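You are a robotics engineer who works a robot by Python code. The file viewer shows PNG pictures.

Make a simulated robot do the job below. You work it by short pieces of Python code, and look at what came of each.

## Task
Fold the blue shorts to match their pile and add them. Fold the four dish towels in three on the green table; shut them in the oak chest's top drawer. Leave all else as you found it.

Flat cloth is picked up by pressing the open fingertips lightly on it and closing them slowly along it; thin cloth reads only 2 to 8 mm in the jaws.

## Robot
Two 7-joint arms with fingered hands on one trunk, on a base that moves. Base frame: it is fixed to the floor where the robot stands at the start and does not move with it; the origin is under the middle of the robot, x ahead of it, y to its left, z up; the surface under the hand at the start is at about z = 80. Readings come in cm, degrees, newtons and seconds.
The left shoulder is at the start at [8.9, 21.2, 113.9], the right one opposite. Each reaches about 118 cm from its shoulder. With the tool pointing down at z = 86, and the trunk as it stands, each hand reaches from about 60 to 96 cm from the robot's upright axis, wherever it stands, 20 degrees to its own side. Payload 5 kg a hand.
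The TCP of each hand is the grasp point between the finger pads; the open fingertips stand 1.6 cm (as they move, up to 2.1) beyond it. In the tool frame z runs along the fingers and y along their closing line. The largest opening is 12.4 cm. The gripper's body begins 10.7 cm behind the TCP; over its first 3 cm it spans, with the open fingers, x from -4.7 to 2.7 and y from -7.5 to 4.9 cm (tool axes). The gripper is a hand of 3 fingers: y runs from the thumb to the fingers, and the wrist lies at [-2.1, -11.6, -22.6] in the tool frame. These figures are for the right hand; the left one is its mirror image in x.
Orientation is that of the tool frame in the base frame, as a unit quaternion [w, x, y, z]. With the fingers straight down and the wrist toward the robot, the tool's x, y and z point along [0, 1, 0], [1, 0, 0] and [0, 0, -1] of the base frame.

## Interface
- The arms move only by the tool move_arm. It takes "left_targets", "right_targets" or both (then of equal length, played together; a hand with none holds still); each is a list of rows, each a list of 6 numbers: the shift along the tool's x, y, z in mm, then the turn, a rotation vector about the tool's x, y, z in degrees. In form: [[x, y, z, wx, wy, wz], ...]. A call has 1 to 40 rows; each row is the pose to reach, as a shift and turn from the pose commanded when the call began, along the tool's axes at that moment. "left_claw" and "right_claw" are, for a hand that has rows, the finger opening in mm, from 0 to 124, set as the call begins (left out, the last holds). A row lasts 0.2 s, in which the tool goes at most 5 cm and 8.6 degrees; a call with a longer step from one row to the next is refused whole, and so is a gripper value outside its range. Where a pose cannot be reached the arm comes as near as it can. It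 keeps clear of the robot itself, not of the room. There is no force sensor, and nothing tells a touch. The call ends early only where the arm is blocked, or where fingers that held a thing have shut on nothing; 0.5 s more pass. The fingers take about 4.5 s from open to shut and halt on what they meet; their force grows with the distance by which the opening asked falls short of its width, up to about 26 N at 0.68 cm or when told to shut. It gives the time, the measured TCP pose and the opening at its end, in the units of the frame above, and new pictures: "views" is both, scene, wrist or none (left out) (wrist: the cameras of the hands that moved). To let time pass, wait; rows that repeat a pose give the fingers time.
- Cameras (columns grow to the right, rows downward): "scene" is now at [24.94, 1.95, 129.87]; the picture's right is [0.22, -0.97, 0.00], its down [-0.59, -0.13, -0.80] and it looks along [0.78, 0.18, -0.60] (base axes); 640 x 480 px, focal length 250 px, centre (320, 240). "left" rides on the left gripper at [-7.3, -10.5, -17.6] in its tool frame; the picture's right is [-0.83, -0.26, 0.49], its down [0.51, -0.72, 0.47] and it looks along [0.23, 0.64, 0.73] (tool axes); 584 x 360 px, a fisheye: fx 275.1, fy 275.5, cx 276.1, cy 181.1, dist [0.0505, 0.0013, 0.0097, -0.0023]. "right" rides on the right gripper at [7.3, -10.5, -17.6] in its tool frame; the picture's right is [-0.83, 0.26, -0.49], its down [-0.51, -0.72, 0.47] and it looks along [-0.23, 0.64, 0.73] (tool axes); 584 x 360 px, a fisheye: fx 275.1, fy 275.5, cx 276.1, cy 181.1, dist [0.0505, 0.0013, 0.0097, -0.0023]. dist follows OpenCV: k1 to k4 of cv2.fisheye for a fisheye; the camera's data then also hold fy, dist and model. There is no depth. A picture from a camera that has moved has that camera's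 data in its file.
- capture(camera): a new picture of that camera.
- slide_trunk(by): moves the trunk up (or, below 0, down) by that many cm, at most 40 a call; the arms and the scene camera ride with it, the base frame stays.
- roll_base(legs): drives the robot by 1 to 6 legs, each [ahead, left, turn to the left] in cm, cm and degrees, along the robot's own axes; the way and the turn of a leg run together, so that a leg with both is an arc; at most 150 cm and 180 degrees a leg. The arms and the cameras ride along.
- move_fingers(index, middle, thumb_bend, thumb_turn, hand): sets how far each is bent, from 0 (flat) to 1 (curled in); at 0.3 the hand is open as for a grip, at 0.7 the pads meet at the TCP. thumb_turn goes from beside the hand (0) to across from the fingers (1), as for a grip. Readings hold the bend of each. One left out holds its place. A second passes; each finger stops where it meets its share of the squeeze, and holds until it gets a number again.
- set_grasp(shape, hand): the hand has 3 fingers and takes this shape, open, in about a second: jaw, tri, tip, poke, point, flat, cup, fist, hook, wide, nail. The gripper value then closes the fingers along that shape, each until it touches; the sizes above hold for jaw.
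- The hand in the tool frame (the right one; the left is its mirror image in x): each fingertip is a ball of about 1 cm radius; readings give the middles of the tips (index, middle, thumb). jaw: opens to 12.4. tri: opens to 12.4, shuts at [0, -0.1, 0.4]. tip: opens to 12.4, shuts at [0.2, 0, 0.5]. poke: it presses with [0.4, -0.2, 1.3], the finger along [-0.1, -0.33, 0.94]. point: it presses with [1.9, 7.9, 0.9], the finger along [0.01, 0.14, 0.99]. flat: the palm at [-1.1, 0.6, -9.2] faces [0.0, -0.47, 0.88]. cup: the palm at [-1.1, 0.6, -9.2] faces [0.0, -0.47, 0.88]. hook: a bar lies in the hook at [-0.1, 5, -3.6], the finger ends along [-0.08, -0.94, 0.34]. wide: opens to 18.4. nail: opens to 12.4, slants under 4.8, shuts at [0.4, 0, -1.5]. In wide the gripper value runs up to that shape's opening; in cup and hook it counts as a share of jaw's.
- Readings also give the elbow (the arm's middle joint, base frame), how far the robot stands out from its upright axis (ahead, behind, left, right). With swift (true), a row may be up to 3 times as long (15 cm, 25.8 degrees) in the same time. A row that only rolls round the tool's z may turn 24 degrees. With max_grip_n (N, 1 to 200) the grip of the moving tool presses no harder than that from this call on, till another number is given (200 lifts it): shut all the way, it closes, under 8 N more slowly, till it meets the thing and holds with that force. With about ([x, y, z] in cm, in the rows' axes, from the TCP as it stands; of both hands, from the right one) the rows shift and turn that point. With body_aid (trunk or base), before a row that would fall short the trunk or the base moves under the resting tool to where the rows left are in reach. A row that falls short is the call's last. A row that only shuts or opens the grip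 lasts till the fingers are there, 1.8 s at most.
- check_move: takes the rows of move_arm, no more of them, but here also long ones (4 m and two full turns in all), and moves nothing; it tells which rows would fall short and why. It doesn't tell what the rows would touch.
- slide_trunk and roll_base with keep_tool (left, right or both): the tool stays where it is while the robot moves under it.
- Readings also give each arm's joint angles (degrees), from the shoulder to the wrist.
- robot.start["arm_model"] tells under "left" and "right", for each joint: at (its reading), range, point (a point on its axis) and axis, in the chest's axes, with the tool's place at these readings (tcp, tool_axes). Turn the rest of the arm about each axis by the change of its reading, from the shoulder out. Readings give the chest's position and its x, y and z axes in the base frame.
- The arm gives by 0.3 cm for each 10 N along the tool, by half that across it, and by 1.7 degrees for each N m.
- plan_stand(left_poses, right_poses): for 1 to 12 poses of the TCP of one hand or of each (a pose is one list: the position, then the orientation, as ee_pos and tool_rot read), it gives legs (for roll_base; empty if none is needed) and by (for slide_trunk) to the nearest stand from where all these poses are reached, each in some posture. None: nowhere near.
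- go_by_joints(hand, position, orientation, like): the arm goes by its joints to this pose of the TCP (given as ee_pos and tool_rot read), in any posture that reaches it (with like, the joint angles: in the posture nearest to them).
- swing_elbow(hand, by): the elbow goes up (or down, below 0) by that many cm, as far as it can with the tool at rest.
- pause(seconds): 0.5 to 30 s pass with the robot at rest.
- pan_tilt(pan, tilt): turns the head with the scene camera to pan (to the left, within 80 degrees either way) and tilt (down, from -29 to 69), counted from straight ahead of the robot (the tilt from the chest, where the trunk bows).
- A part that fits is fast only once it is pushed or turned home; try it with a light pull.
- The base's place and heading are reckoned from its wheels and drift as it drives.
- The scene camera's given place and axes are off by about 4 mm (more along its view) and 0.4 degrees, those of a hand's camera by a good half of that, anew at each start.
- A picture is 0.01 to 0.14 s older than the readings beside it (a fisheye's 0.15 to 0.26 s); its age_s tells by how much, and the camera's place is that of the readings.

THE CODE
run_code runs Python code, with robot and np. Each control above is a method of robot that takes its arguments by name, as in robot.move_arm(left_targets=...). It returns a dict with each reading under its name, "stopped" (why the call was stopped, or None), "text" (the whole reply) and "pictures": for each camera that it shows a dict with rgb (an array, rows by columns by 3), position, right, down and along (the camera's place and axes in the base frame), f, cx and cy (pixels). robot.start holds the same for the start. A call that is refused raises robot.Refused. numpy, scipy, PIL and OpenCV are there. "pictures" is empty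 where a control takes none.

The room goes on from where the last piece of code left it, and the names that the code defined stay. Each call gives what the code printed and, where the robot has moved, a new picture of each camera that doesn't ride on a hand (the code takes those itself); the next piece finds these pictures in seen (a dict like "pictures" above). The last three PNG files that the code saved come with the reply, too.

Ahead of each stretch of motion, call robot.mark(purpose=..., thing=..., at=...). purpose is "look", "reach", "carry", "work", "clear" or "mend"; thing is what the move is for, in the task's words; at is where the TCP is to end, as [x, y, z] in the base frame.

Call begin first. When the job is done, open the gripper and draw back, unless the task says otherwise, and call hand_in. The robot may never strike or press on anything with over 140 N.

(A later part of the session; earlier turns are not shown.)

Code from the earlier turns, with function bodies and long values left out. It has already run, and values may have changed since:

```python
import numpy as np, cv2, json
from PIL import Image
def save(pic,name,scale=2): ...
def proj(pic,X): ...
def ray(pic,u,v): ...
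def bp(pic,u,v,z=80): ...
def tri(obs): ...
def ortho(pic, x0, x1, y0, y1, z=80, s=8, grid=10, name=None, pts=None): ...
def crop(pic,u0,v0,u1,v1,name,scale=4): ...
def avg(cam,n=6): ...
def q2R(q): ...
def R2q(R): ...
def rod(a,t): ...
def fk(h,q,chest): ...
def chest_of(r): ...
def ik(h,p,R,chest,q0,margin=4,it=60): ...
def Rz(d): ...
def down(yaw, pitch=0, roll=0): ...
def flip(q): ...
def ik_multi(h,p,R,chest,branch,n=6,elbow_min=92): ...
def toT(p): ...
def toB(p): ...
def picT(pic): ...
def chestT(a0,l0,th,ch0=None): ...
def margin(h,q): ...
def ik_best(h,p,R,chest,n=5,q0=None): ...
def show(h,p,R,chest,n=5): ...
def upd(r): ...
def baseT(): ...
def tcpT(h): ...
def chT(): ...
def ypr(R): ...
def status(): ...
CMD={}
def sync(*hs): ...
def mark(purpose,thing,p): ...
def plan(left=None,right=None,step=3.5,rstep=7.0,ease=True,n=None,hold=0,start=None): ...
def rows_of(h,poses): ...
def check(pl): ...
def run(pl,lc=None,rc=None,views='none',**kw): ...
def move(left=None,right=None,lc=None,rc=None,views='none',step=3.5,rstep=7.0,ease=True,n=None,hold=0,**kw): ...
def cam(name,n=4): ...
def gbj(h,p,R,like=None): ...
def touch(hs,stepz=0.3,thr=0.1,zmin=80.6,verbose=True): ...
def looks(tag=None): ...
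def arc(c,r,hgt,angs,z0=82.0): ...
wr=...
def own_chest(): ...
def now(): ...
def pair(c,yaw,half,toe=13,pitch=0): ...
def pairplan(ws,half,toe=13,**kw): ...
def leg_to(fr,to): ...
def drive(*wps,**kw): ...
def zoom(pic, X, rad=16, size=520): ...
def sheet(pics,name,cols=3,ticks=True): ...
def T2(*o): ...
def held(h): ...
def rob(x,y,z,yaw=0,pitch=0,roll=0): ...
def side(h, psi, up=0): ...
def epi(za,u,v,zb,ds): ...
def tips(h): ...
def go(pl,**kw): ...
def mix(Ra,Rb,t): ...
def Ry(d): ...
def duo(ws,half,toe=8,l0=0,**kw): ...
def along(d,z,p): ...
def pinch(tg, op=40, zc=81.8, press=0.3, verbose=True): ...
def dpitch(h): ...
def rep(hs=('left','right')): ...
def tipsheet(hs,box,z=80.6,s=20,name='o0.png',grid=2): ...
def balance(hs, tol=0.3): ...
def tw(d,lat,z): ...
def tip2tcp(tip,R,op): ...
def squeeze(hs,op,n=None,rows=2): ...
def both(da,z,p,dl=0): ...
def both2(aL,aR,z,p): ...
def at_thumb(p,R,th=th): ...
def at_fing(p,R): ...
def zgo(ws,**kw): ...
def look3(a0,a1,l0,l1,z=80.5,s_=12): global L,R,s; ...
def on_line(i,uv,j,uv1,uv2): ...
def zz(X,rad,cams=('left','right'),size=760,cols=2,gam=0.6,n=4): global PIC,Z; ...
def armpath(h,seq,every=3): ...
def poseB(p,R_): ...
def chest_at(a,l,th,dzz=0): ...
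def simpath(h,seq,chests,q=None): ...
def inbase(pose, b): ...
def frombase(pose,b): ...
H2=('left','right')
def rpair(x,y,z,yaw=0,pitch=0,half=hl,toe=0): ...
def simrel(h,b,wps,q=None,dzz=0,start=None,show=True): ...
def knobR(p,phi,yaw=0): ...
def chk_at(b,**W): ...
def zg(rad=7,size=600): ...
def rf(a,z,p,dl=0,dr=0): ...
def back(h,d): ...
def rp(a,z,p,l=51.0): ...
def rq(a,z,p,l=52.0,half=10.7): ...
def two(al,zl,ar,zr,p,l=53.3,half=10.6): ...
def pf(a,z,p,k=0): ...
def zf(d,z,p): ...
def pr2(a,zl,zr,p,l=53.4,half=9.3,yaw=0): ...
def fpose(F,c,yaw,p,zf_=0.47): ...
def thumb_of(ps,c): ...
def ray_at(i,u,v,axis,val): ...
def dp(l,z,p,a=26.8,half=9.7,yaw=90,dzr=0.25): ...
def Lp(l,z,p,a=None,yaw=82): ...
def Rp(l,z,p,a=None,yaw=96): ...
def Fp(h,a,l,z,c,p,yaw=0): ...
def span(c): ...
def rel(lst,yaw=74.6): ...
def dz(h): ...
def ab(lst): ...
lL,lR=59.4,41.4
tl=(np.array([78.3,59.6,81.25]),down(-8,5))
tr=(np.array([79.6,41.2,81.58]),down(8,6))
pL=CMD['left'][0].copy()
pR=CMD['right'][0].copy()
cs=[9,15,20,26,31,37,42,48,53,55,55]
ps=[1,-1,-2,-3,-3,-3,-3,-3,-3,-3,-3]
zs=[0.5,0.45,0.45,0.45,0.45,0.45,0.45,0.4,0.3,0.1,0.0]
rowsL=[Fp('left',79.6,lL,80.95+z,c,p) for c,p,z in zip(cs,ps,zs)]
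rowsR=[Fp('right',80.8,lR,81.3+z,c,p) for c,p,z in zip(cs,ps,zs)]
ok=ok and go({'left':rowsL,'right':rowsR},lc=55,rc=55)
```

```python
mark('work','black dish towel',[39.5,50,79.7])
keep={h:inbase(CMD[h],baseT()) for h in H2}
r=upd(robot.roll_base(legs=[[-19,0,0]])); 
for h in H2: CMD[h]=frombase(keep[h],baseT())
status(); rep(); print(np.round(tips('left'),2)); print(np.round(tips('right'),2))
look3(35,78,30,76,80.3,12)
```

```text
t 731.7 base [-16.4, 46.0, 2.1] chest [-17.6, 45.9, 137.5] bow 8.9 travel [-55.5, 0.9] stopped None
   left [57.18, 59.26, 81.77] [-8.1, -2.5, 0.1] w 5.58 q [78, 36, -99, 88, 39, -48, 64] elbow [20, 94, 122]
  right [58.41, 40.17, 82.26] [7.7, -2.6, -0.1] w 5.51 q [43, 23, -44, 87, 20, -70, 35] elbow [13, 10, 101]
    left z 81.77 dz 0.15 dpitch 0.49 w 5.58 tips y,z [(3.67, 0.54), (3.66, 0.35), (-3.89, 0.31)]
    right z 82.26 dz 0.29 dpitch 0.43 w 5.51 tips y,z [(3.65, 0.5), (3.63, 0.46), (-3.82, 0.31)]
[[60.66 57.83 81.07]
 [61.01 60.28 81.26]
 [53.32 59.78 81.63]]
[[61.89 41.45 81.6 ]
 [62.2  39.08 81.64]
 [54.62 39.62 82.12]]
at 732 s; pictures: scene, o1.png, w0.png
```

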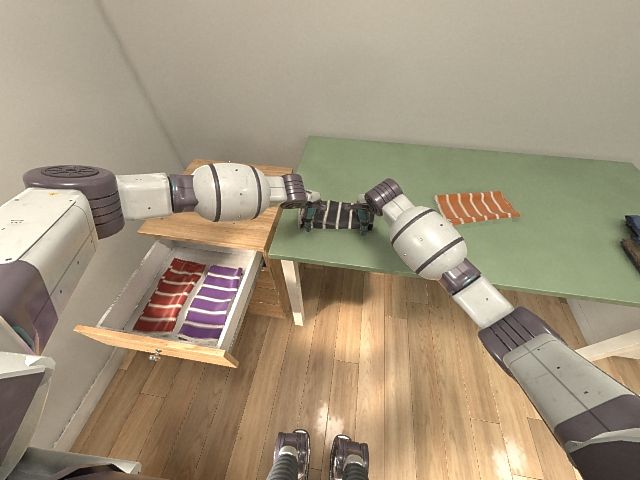

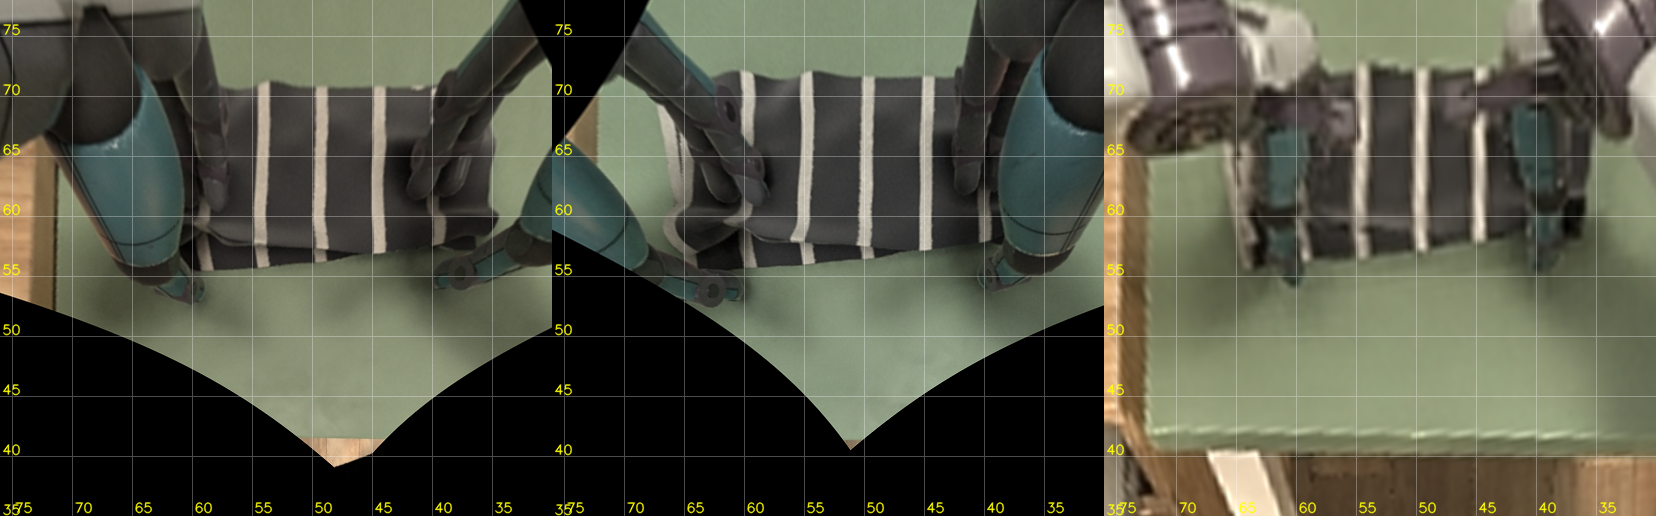

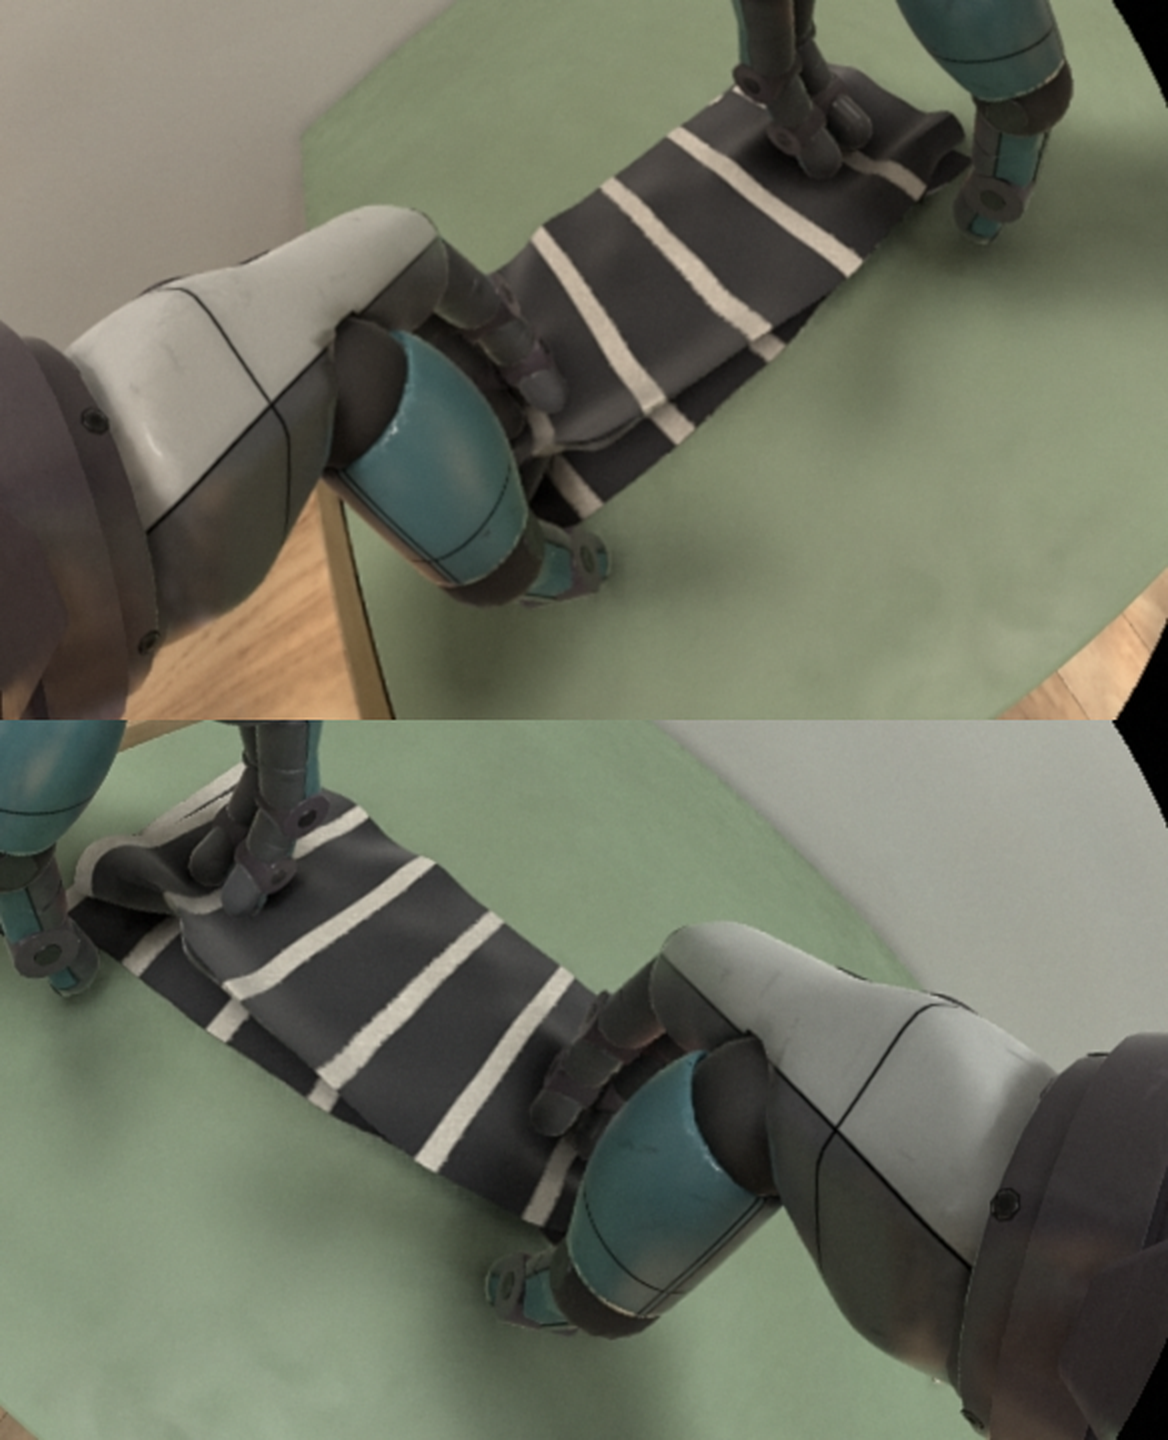

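```python
FL0=CMD['left'][0]+CMD['left'][1]@np.array([0,span(55)/2,0.47]); FR0=CMD['right'][0]+CMD['right'][1]@np.array([0,span(55)/2,0.47]); print(FL0,FR0)
lL,lR=FL0[1],FR0[1]
sch=[(60.1,-3),(58.4,-3),(56,-3),(53.6,-3),(51.4,-3),(49.7,-2.5),(48.4,0),(47.4,7),(46.5,14),(45.6,21),(44.7,27),(43.8,31),(43.1,32),(42.7,32),(42.6,32)]
def aR(a): return float(np.interp(a,[42.6,49.7,FL0[0]],[42.3,49.6,FR0[0]]))
rowsL=[Fp('left',a,lL,80.97,55,p) for a,p in sch]; rowsR=[Fp('right',aR(a),lR,81.37,55,p) for a,p in sch]
print([np.round(thumb_of(r_,55)[[0,2]],1) for r_ in rowsR])
mark('work','black dish towel',(rowsL[-1][0]+rowsR[-1][0])/2)
ok=go({'left':rowsL,'right':rowsR}); rep(); print(np.round(tips('left'),2)); print(np.round(tips('right'),2))
A=np.array([40,59,80.3]);B=np.array([40,40,80.3])
zz([A,B,A,B],8,cams=('left','right','right','left'),size=600,cols=2)
```

```text
[60.9335668 58.8400533 80.95     ] [62.16498088 40.84217511 81.3       ]
[array([53.8, 81.8]), array([51.9, 81.8]), array([49.2, 81.8]), array([46.5, 81.8]), array([44.1, 81.8]), array([42.2, 81.8]), array([40.8, 81.4]), array([39.8, 80.5]), array([39.1, 79.6]), array([38.4, 78.7]), array([37.8, 78. ]), array([37.1, 77.6]), array([36.5, 77.4]), array([36.1, 77.4]), array([36. , 77.4])]
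    left z 79.50 dz 0.12 dpitch 0.70 w 5.60 tips y,z [(3.77, 0.49), (3.69, 0.52), (-3.89, 0.31)]
    right z 79.97 dz 0.19 dpitch 0.49 w 5.55 tips y,z [(3.65, 0.5), (3.63, 0.46), (-3.82, 0.31)]
[[42.44 57.94 81.12]
 [42.73 60.23 81.06]
 [36.08 59.67 77.14]]
[[42.09 41.61 81.51]
 [42.37 39.23 81.53]
 [35.86 39.93 77.66]]
at 735 s; pictures: scene, z.png
```

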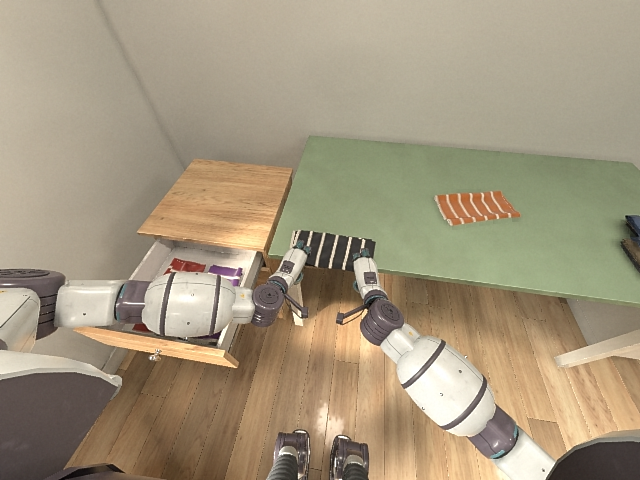

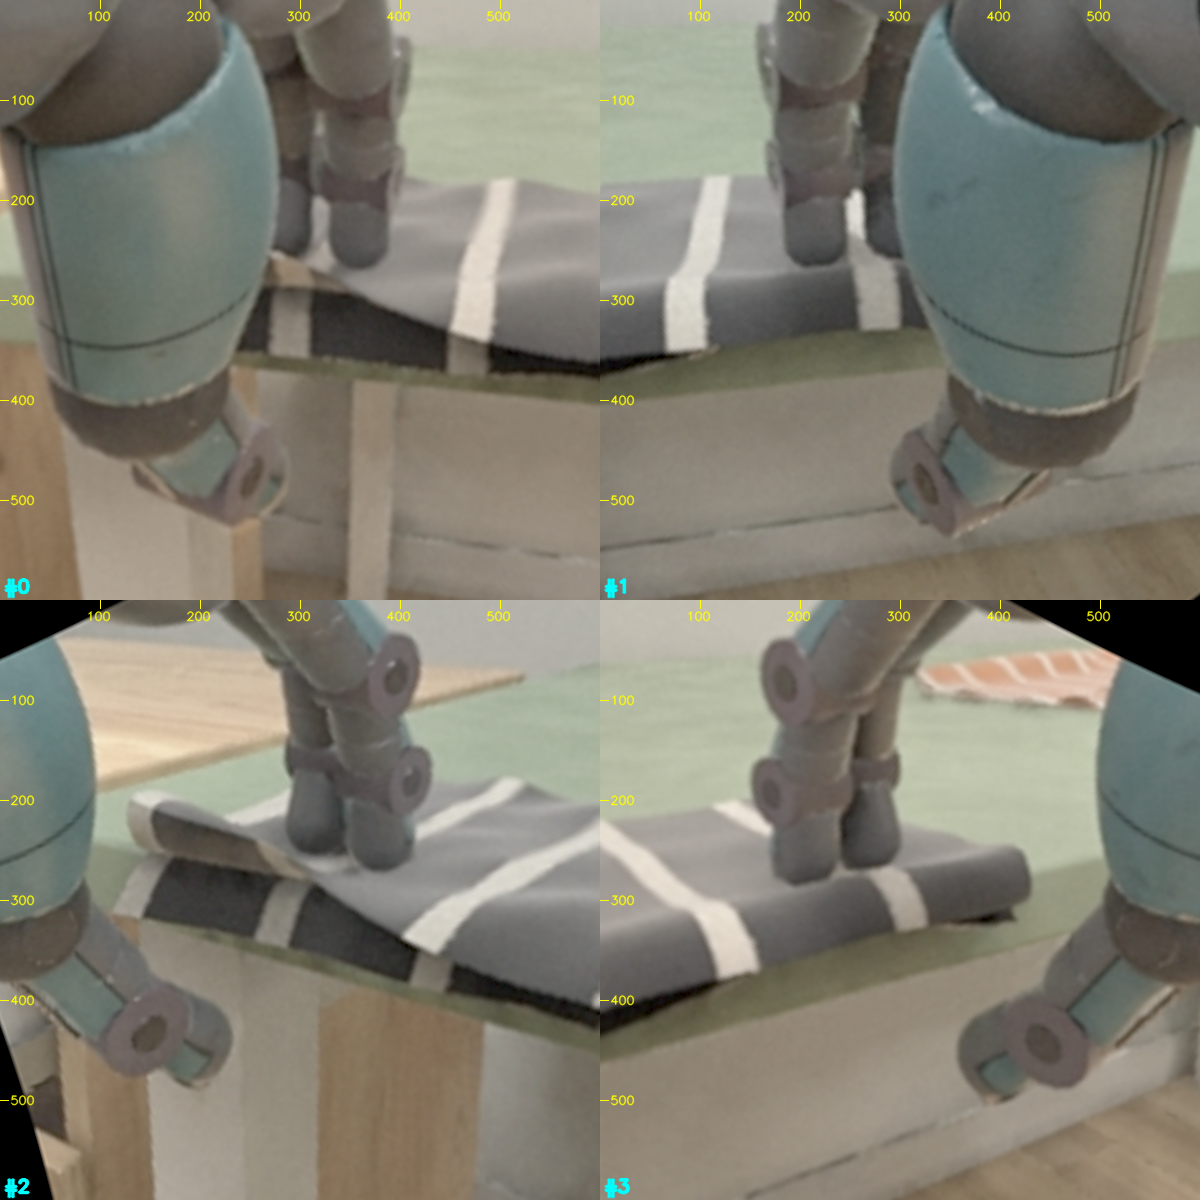

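```python
T2((0,291,357),(2,273,347)); T2((0,467,373),(2,428,390)); T2((0,298,272),(2,285,258)); T2((1,281,329),(3,311,328)); T2((1,87,350),(3,140,374))
print('lower table edge', [ray_at(0,400,390,2,z) for z in (77.9,78.2)], [ray_at(2,400,402,2,z) for z in (77.9,78.2)], [ray_at(1,200,378,2,z) for z in (77.9,78.2)],[ray_at(3,300,377,2,z) for z in (77.9,78.2)])
Image.fromarray(np.vstack([ortho(q,34,48,25,75,z=z,s=22,grid=2) for q in (PIC['left'],PIC['right']) for z in (80.1,78)])).save('o2.png')
```

```text
[38.6 58.9 79.3] [[0.2, -2.9], [-0.6, 2.8]]
[38.8 54.5 79.3] [[0.1, -2.1], [-0.5, 2.2]]
[39.  58.8 81.6] [[0.3, -5.8], [-1.0, 5.6]]
[38.3 40.9 80.2] [[0.3, 2.2], [-0.7, -2.1]]
[38.5 45.6 80.2] [[0.5, 3.4], [-1.0, -3.5]]
lower table edge [array([40. , 56.2, 77.9]), array([39.5, 56.2, 78.2])] [array([40.5, 56.1, 77.9]), array([39.9, 55.8, 78.2])] [array([40.8, 42.7, 77.9]), array([40.2, 42.7, 78.2])] [array([40.3, 39.8, 77.9]), array([39.8, 40.2, 78.2])]
at 735 s; pictures: o2.png
```

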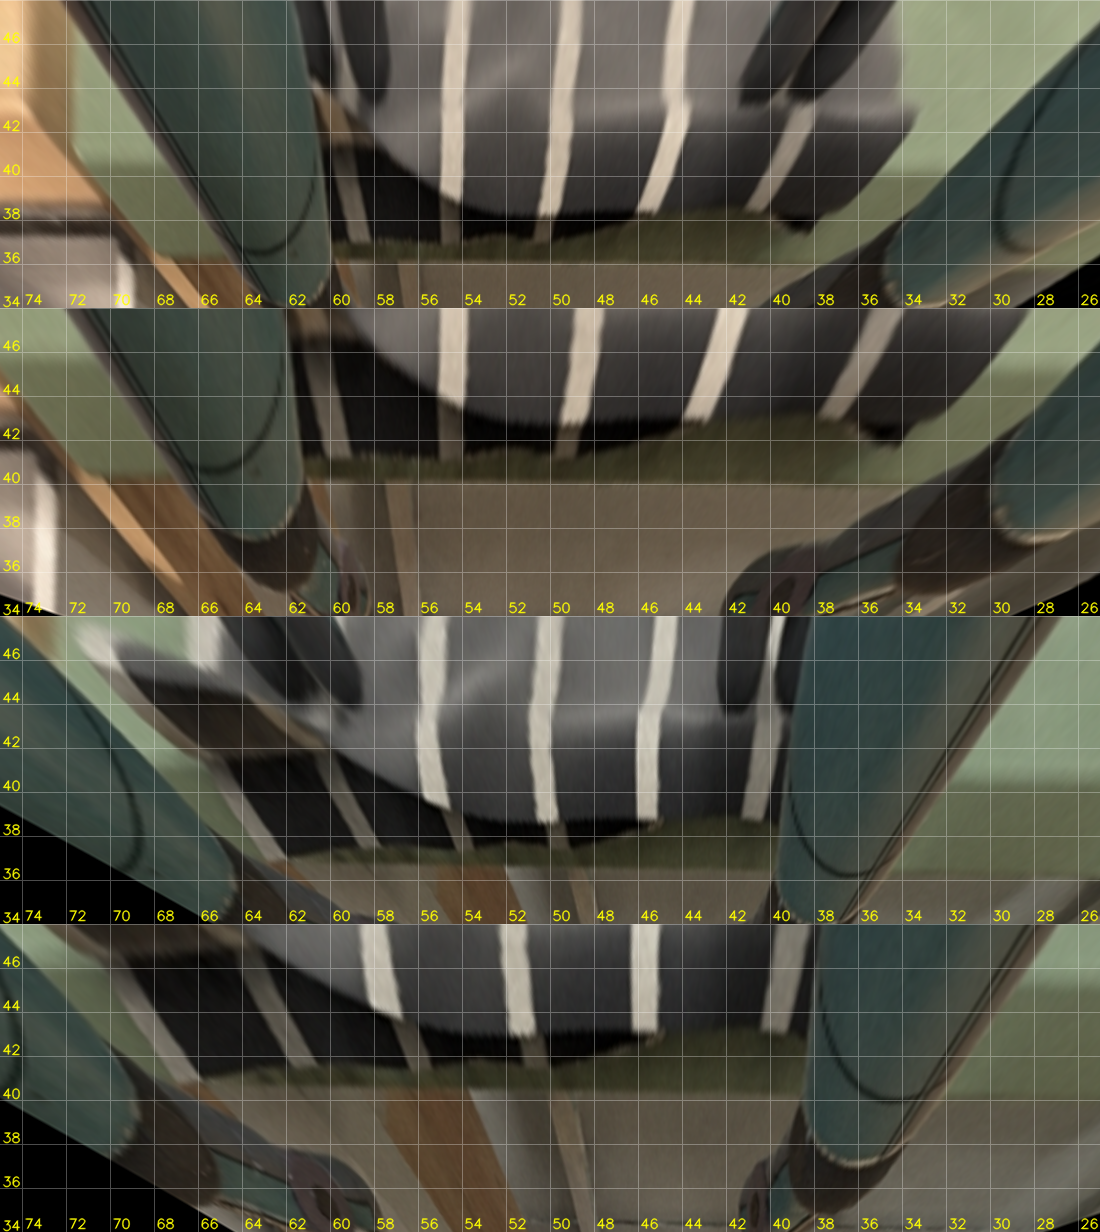

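```python
ok=go({'right':[Fp('right',a,lR,81.37,55,32) for a in (42.15,41.75,41.5)]})
schL=[(42.6,0.6,49.5,35),(42.9,0.85,44,38),(43.4,0.65,38.5,39),(43.85,0.25,38,38),(43.95,0.0,38,37)]
schR=[(41.7,0.6,49.5,35),(42.4,0.85,44,38),(43.2,0.65,38.5,39),(43.8,0.25,38,38),(43.95,0.0,38,37)]
rowsL=[Fp('left',a,lL,81.05+d,c,p) for a,d,c,p in schL]; rowsR=[Fp('right',a,lR,81.45+d,c,p) for a,d,c,p in schR]
print([np.round(thumb_of(r_,q[2])[[0,2]],1) for r_,q in zip(rowsL,schL)])
mark('reach','black dish towel',(rowsL[-1][0]+rowsR[-1][0])/2)
ok=ok and go({'left':rowsL,'right':rowsR},lc=38,rc=38); rep(); print(np.round(tips('left'),2)); print(np.round(tips('right'),2))
A=np.array([40,59,79.8]);B=np.array([40,40.3,79.8])
zz([A,B,A,B],5,cams=('left','right','right','left'),size=600,cols=2,gam=0.45)
```

```text
[array([36.9, 77.7]), array([37.9, 78. ]), array([38.9, 78.1]), array([39.3, 77.8]), array([39.3, 77.6])]
    left z 79.87 dz 0.18 dpitch 0.86 w 3.56 tips y,z [(2.41, 0.46), (2.68, 0.39), (-2.22, 0.18)]
    right z 80.28 dz 0.19 dpitch 0.48 w 3.60 tips y,z [(2.84, 0.5), (2.81, 0.47), (-2.89, 0.3)]
[[43.48 57.98 80.99]
 [43.99 60.29 81.2 ]
 [39.79 59.18 78.37]]
[[43.75 41.65 81.61]
 [44.04 39.2  81.62]
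 [39.23 40.27 78.28]]
at 738 s; pictures: scene, z.png
```

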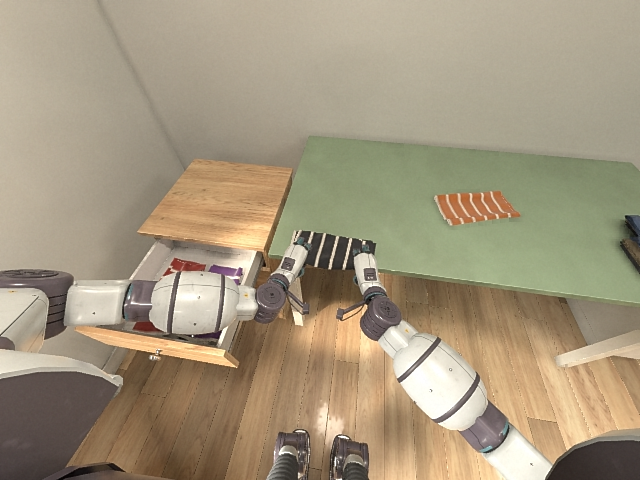

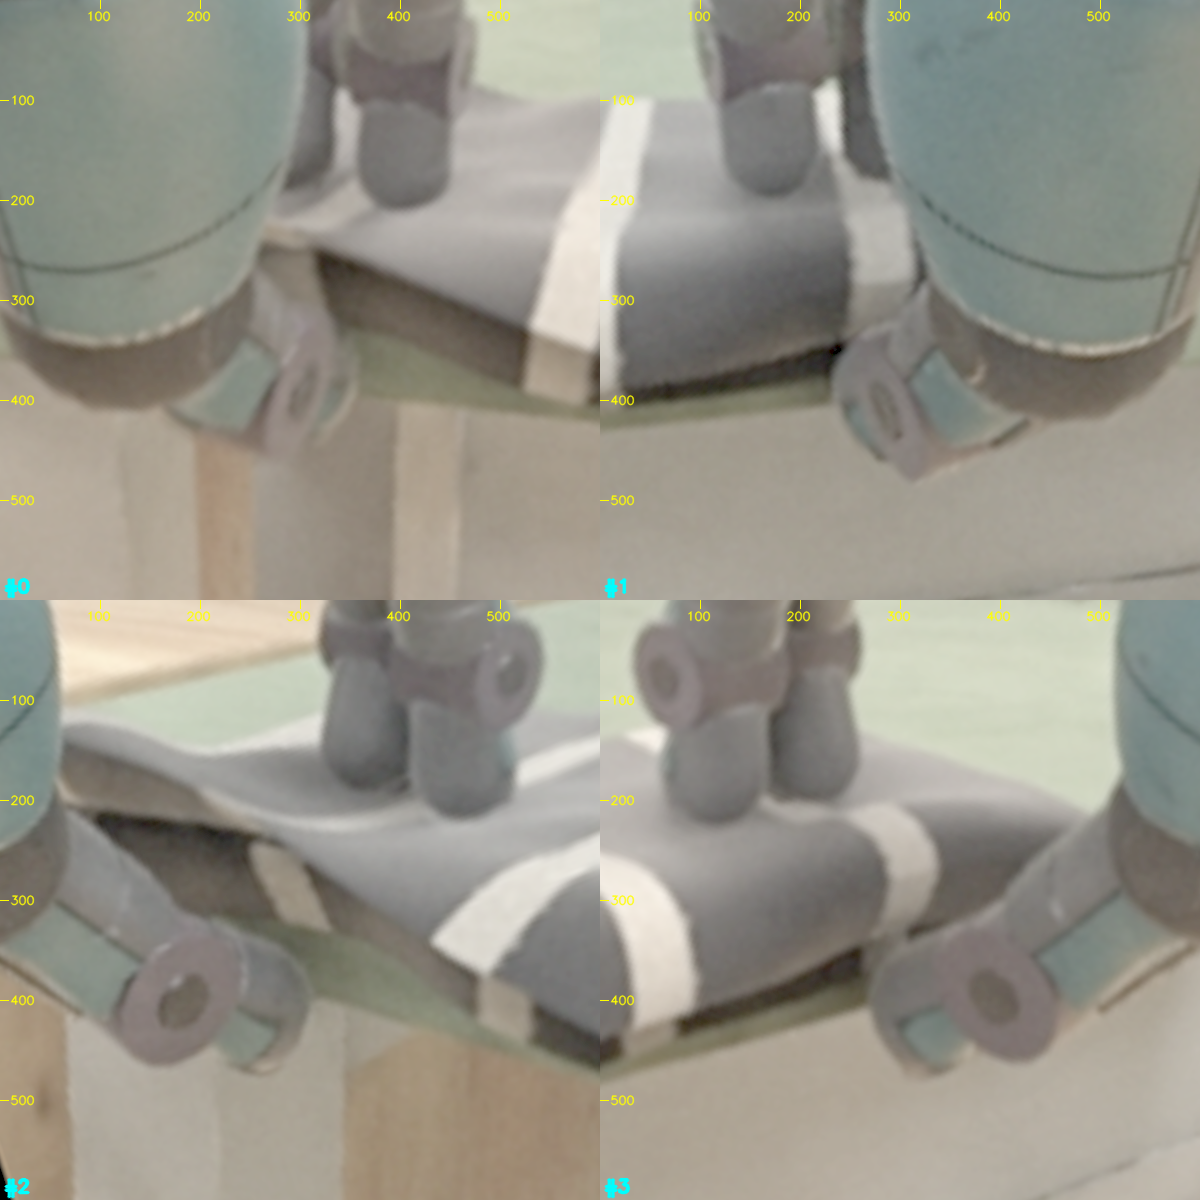

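```python
sch=[(44.05,0,32,29),(44.1,0,27,21),(44.1,0.03,22,13),(44.1,0.12,16,7),(44.1,0.28,11,3),(44.1,0.35,6,2),(44.1,0.35,4,2)]
rowsL=[Fp('left',a,lL,81.05+d,c,p) for a,d,c,p in sch]; rowsR=[Fp('right',a,lR,81.45+d,c,p) for a,d,c,p in sch]
mark('reach','black dish towel',(rowsL[-1][0]+rowsR[-1][0])/2)
ok=go({'left':rowsL,'right':rowsR},lc=10,rc=10,max_grip_n=8); rep(); print(np.round(tips('left'),2)); print(np.round(tips('right'),2))
squeeze(H2,0,200); rep(); print(held('left'),held('right'))
a,b=[tcpT(h)[0]-[0.5,0,0.5] for h in H2]; zz([a,b,a,b],6,cams=('left','right','right','left'),size=600,gam=0.45)
```

```text
STOPPED: stopped in row 7 (left hand): the held thing left the tool; the commanded pose is now the measured one
    left z 81.91 dz 0.00 dpitch -0.00 w 1.27 tips y,z [(1.57, 0.34), (1.55, 0.49), (-1.79, 0.49)]
    right z 82.45 dz 0.00 dpitch -0.00 w 1.25 tips y,z [(1.0, 0.4), (1.35, 0.41), (-1.45, 0.25)]
[[44.34 57.94 81.64]
 [44.66 60.29 81.5 ]
 [41.13 59.17 81.34]]
[[43.85 41.53 82.09]
 [44.51 39.22 82.1 ]
 [41.5  40.55 82.14]]
    left z 82.09 dz 0.18 dpitch 0.08 w 0.00 tips y,z [(0.88, 0.59), (0.36, 0.36), (-1.26, 0.45)]
    right z 82.48 dz 0.03 dpitch -0.06 w 0.85 tips y,z [(1.03, 0.4), (1.19, 0.36), (-1.25, 0.16)]
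1.88 2.36
at 742 s; pictures: scene, z.png
```

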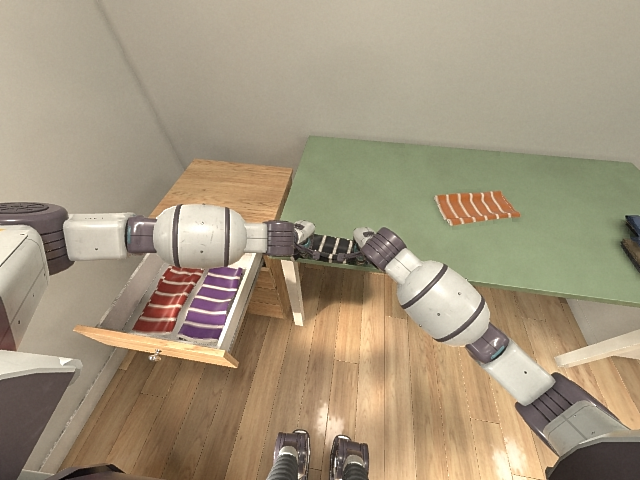

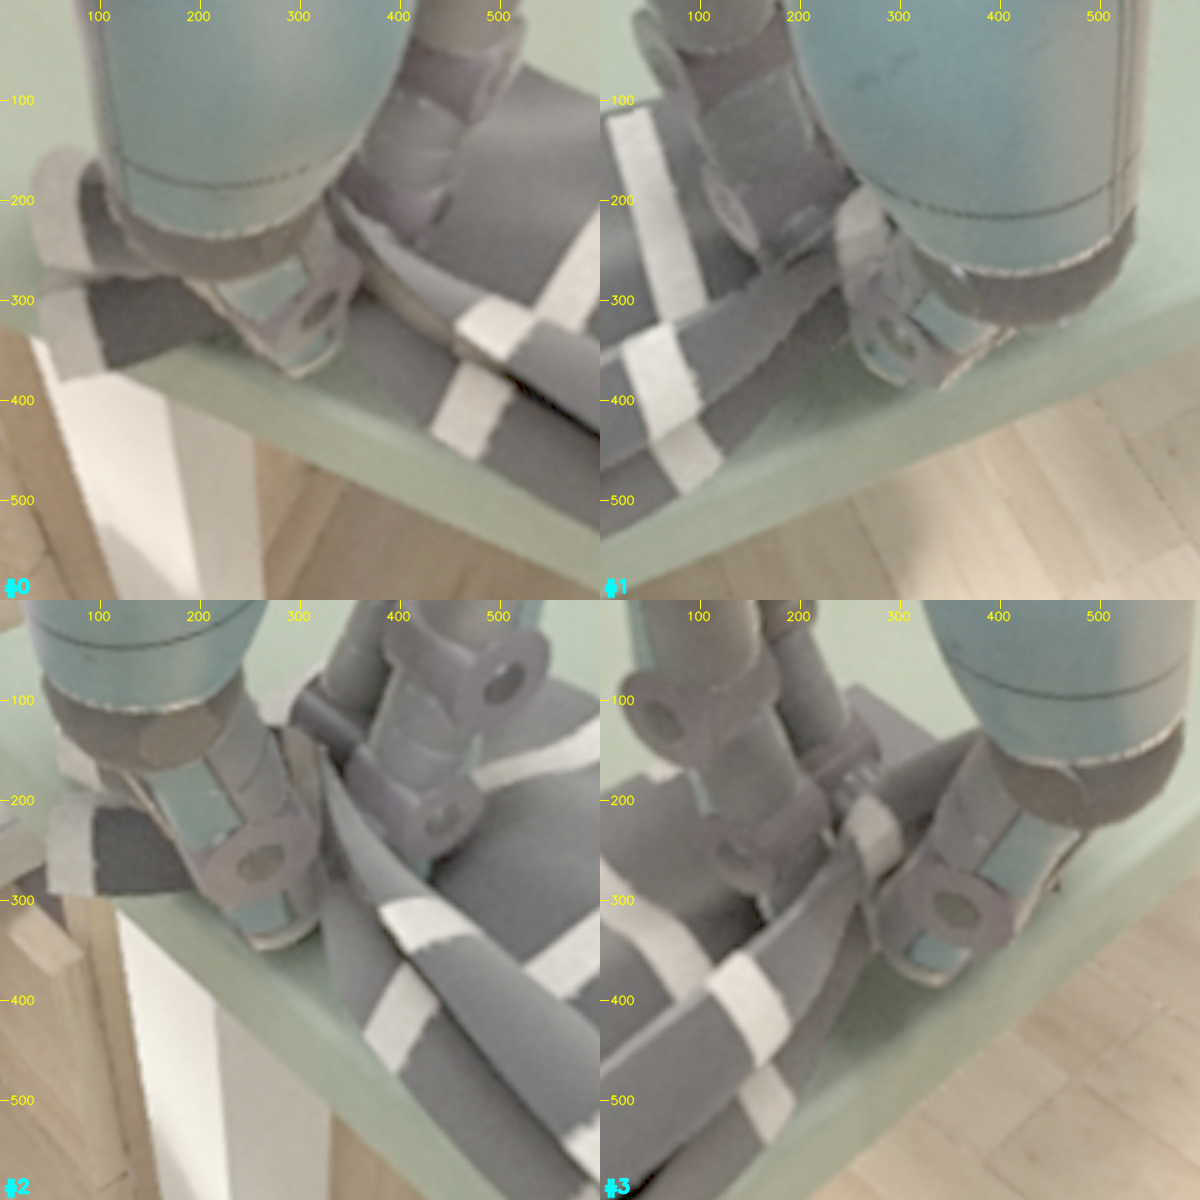

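```python
print(now()); status(); sync()
pL=CMD['left'][0].copy(); pR=CMD['right'][0].copy()
mark('carry','black dish towel',(pL+pR)/2+[1.5,0,4.5])
ok=go(plan(left=[(pL+[1.5,0,4.5],down(-8,6))],right=[(pR+[1.5,0,4.5],down(8,6))],step=1.5))
print(ok,held('left'),held('right'))
a,b=[tcpT(h)[0]-[0,0,1.5] for h in H2]; zz([a,b,a,b],9,cams=('left','right','right','left'),size=600,gam=0.45)
```

```text
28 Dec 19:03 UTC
None
t 741.5 base [-16.4, 46.0, 2.1] chest [-17.6, 45.9, 137.4] bow 9.0 travel [-55.4, 0.9] stopped None
   left [42.88, 58.86, 82.09] [-8.2, 2.8, 0.2] w 0.0 q [70, 46, -97, 112, 18, -58, 79] elbow [13, 100, 119]
  right [42.91, 40.65, 82.48] [7.5, 2.4, -0.1] w 0.85 q [28, 30, -45, 112, 8, -74, 46] elbow [3, 4, 98]
True 1.65 2.36
at 744 s; pictures: scene, z.png
```

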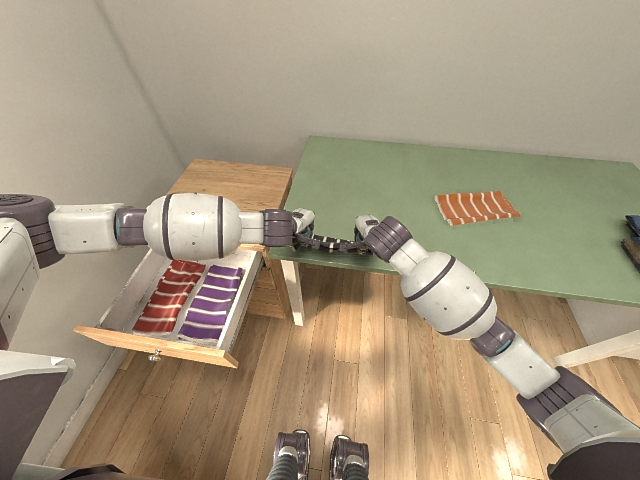

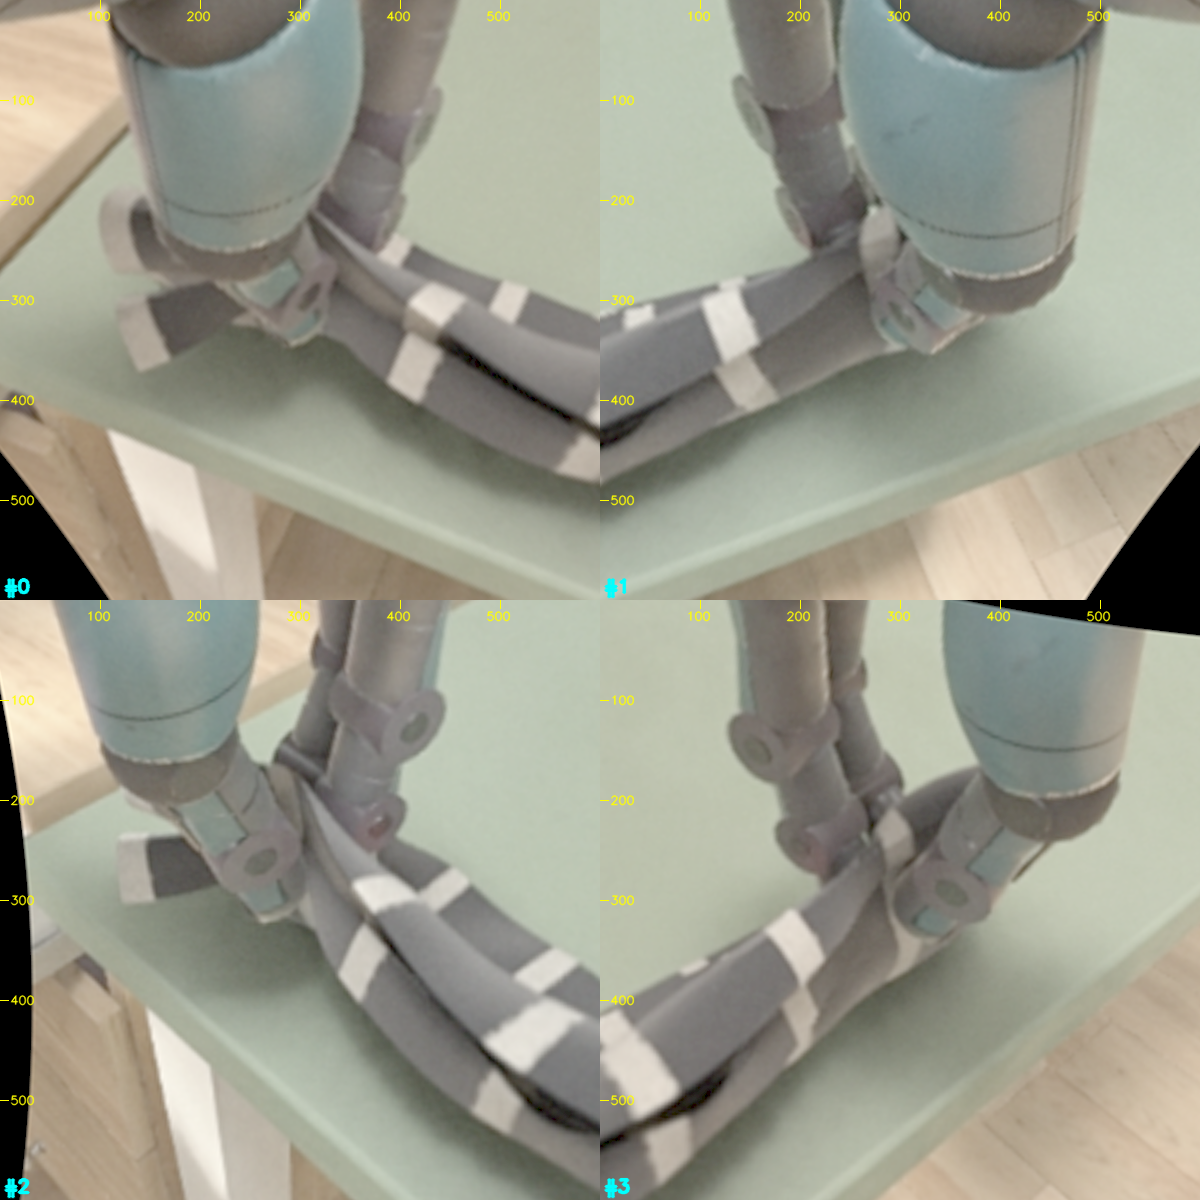

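```python
mark('carry','black dish towel',[27,106.5,68])
l_,r_=pair([48,50.5,98],2,9.55,8,8); r_=(r_[0]+[0,0,0.3],r_[1])
ok=go(plan(left=[l_],right=[r_],step=3)); print(ok,held('left'),held('right'))
L=cam('left',4); R=cam('right',4)
def wrg(L,R,name='w0.png',g=0.6):
    f=lambda q:dict(q,rgb=np.clip((np.asarray(q['rgb'])/255.)**g*255,0,255).astype(np.uint8))
    wr(f(L),f(R),name)
wrg(L,R)
```

```text
True 1.65 2.36
at 745 s; pictures: scene, w0.png
```

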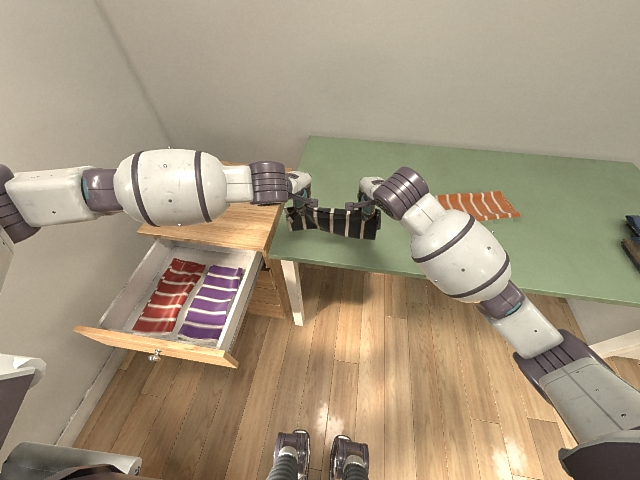

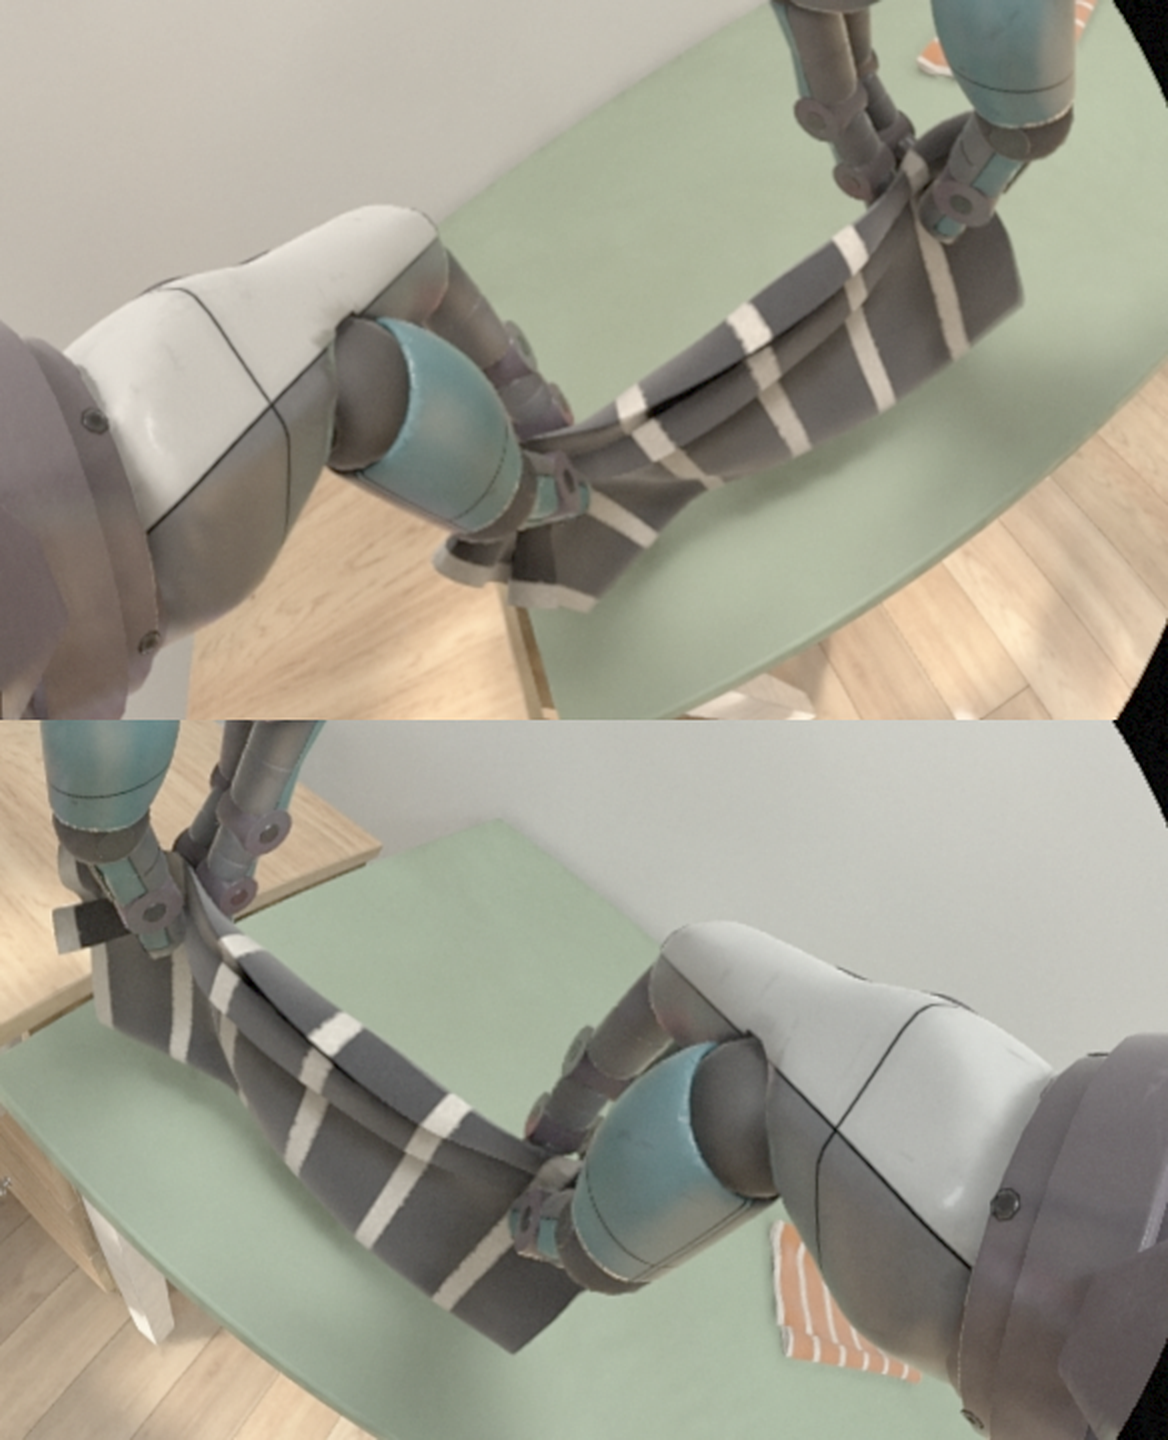

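```python
r=drive((10.5,42,75)); status(); print(held('left'),held('right'))
s=cam('scene',4); L=cam('left',4); R=cam('right',4); wrg(L,R)
Image.fromarray(np.vstack([np.hstack([ortho(q,0,60,70,130,z=z,s=10,grid=5) for q in (L,R,s)]) for z in (66.7,78)])).save('o1.png')
```

```text
t 750.3 base [9.7, 41.3, 73.6] chest [9.6, 40.5, 137.4] bow 9.1 travel [-55.4, 0.9] stopped None
   left [16.86, 106.82, 97.86] [65.7, 7.9, -0.1] w 0.0 q [80, 50, -92, 119, 28, -65, 76] elbow [-34, 88, 126]
  right [35.09, 101.4, 98.28] [81.5, 8.0, -0.0] w 0.54 q [39, 30, -40, 118, 16, -83, 41] elbow [58, 53, 102]
1.76 2.1
at 750 s; pictures: scene, w0.png, o1.png
```

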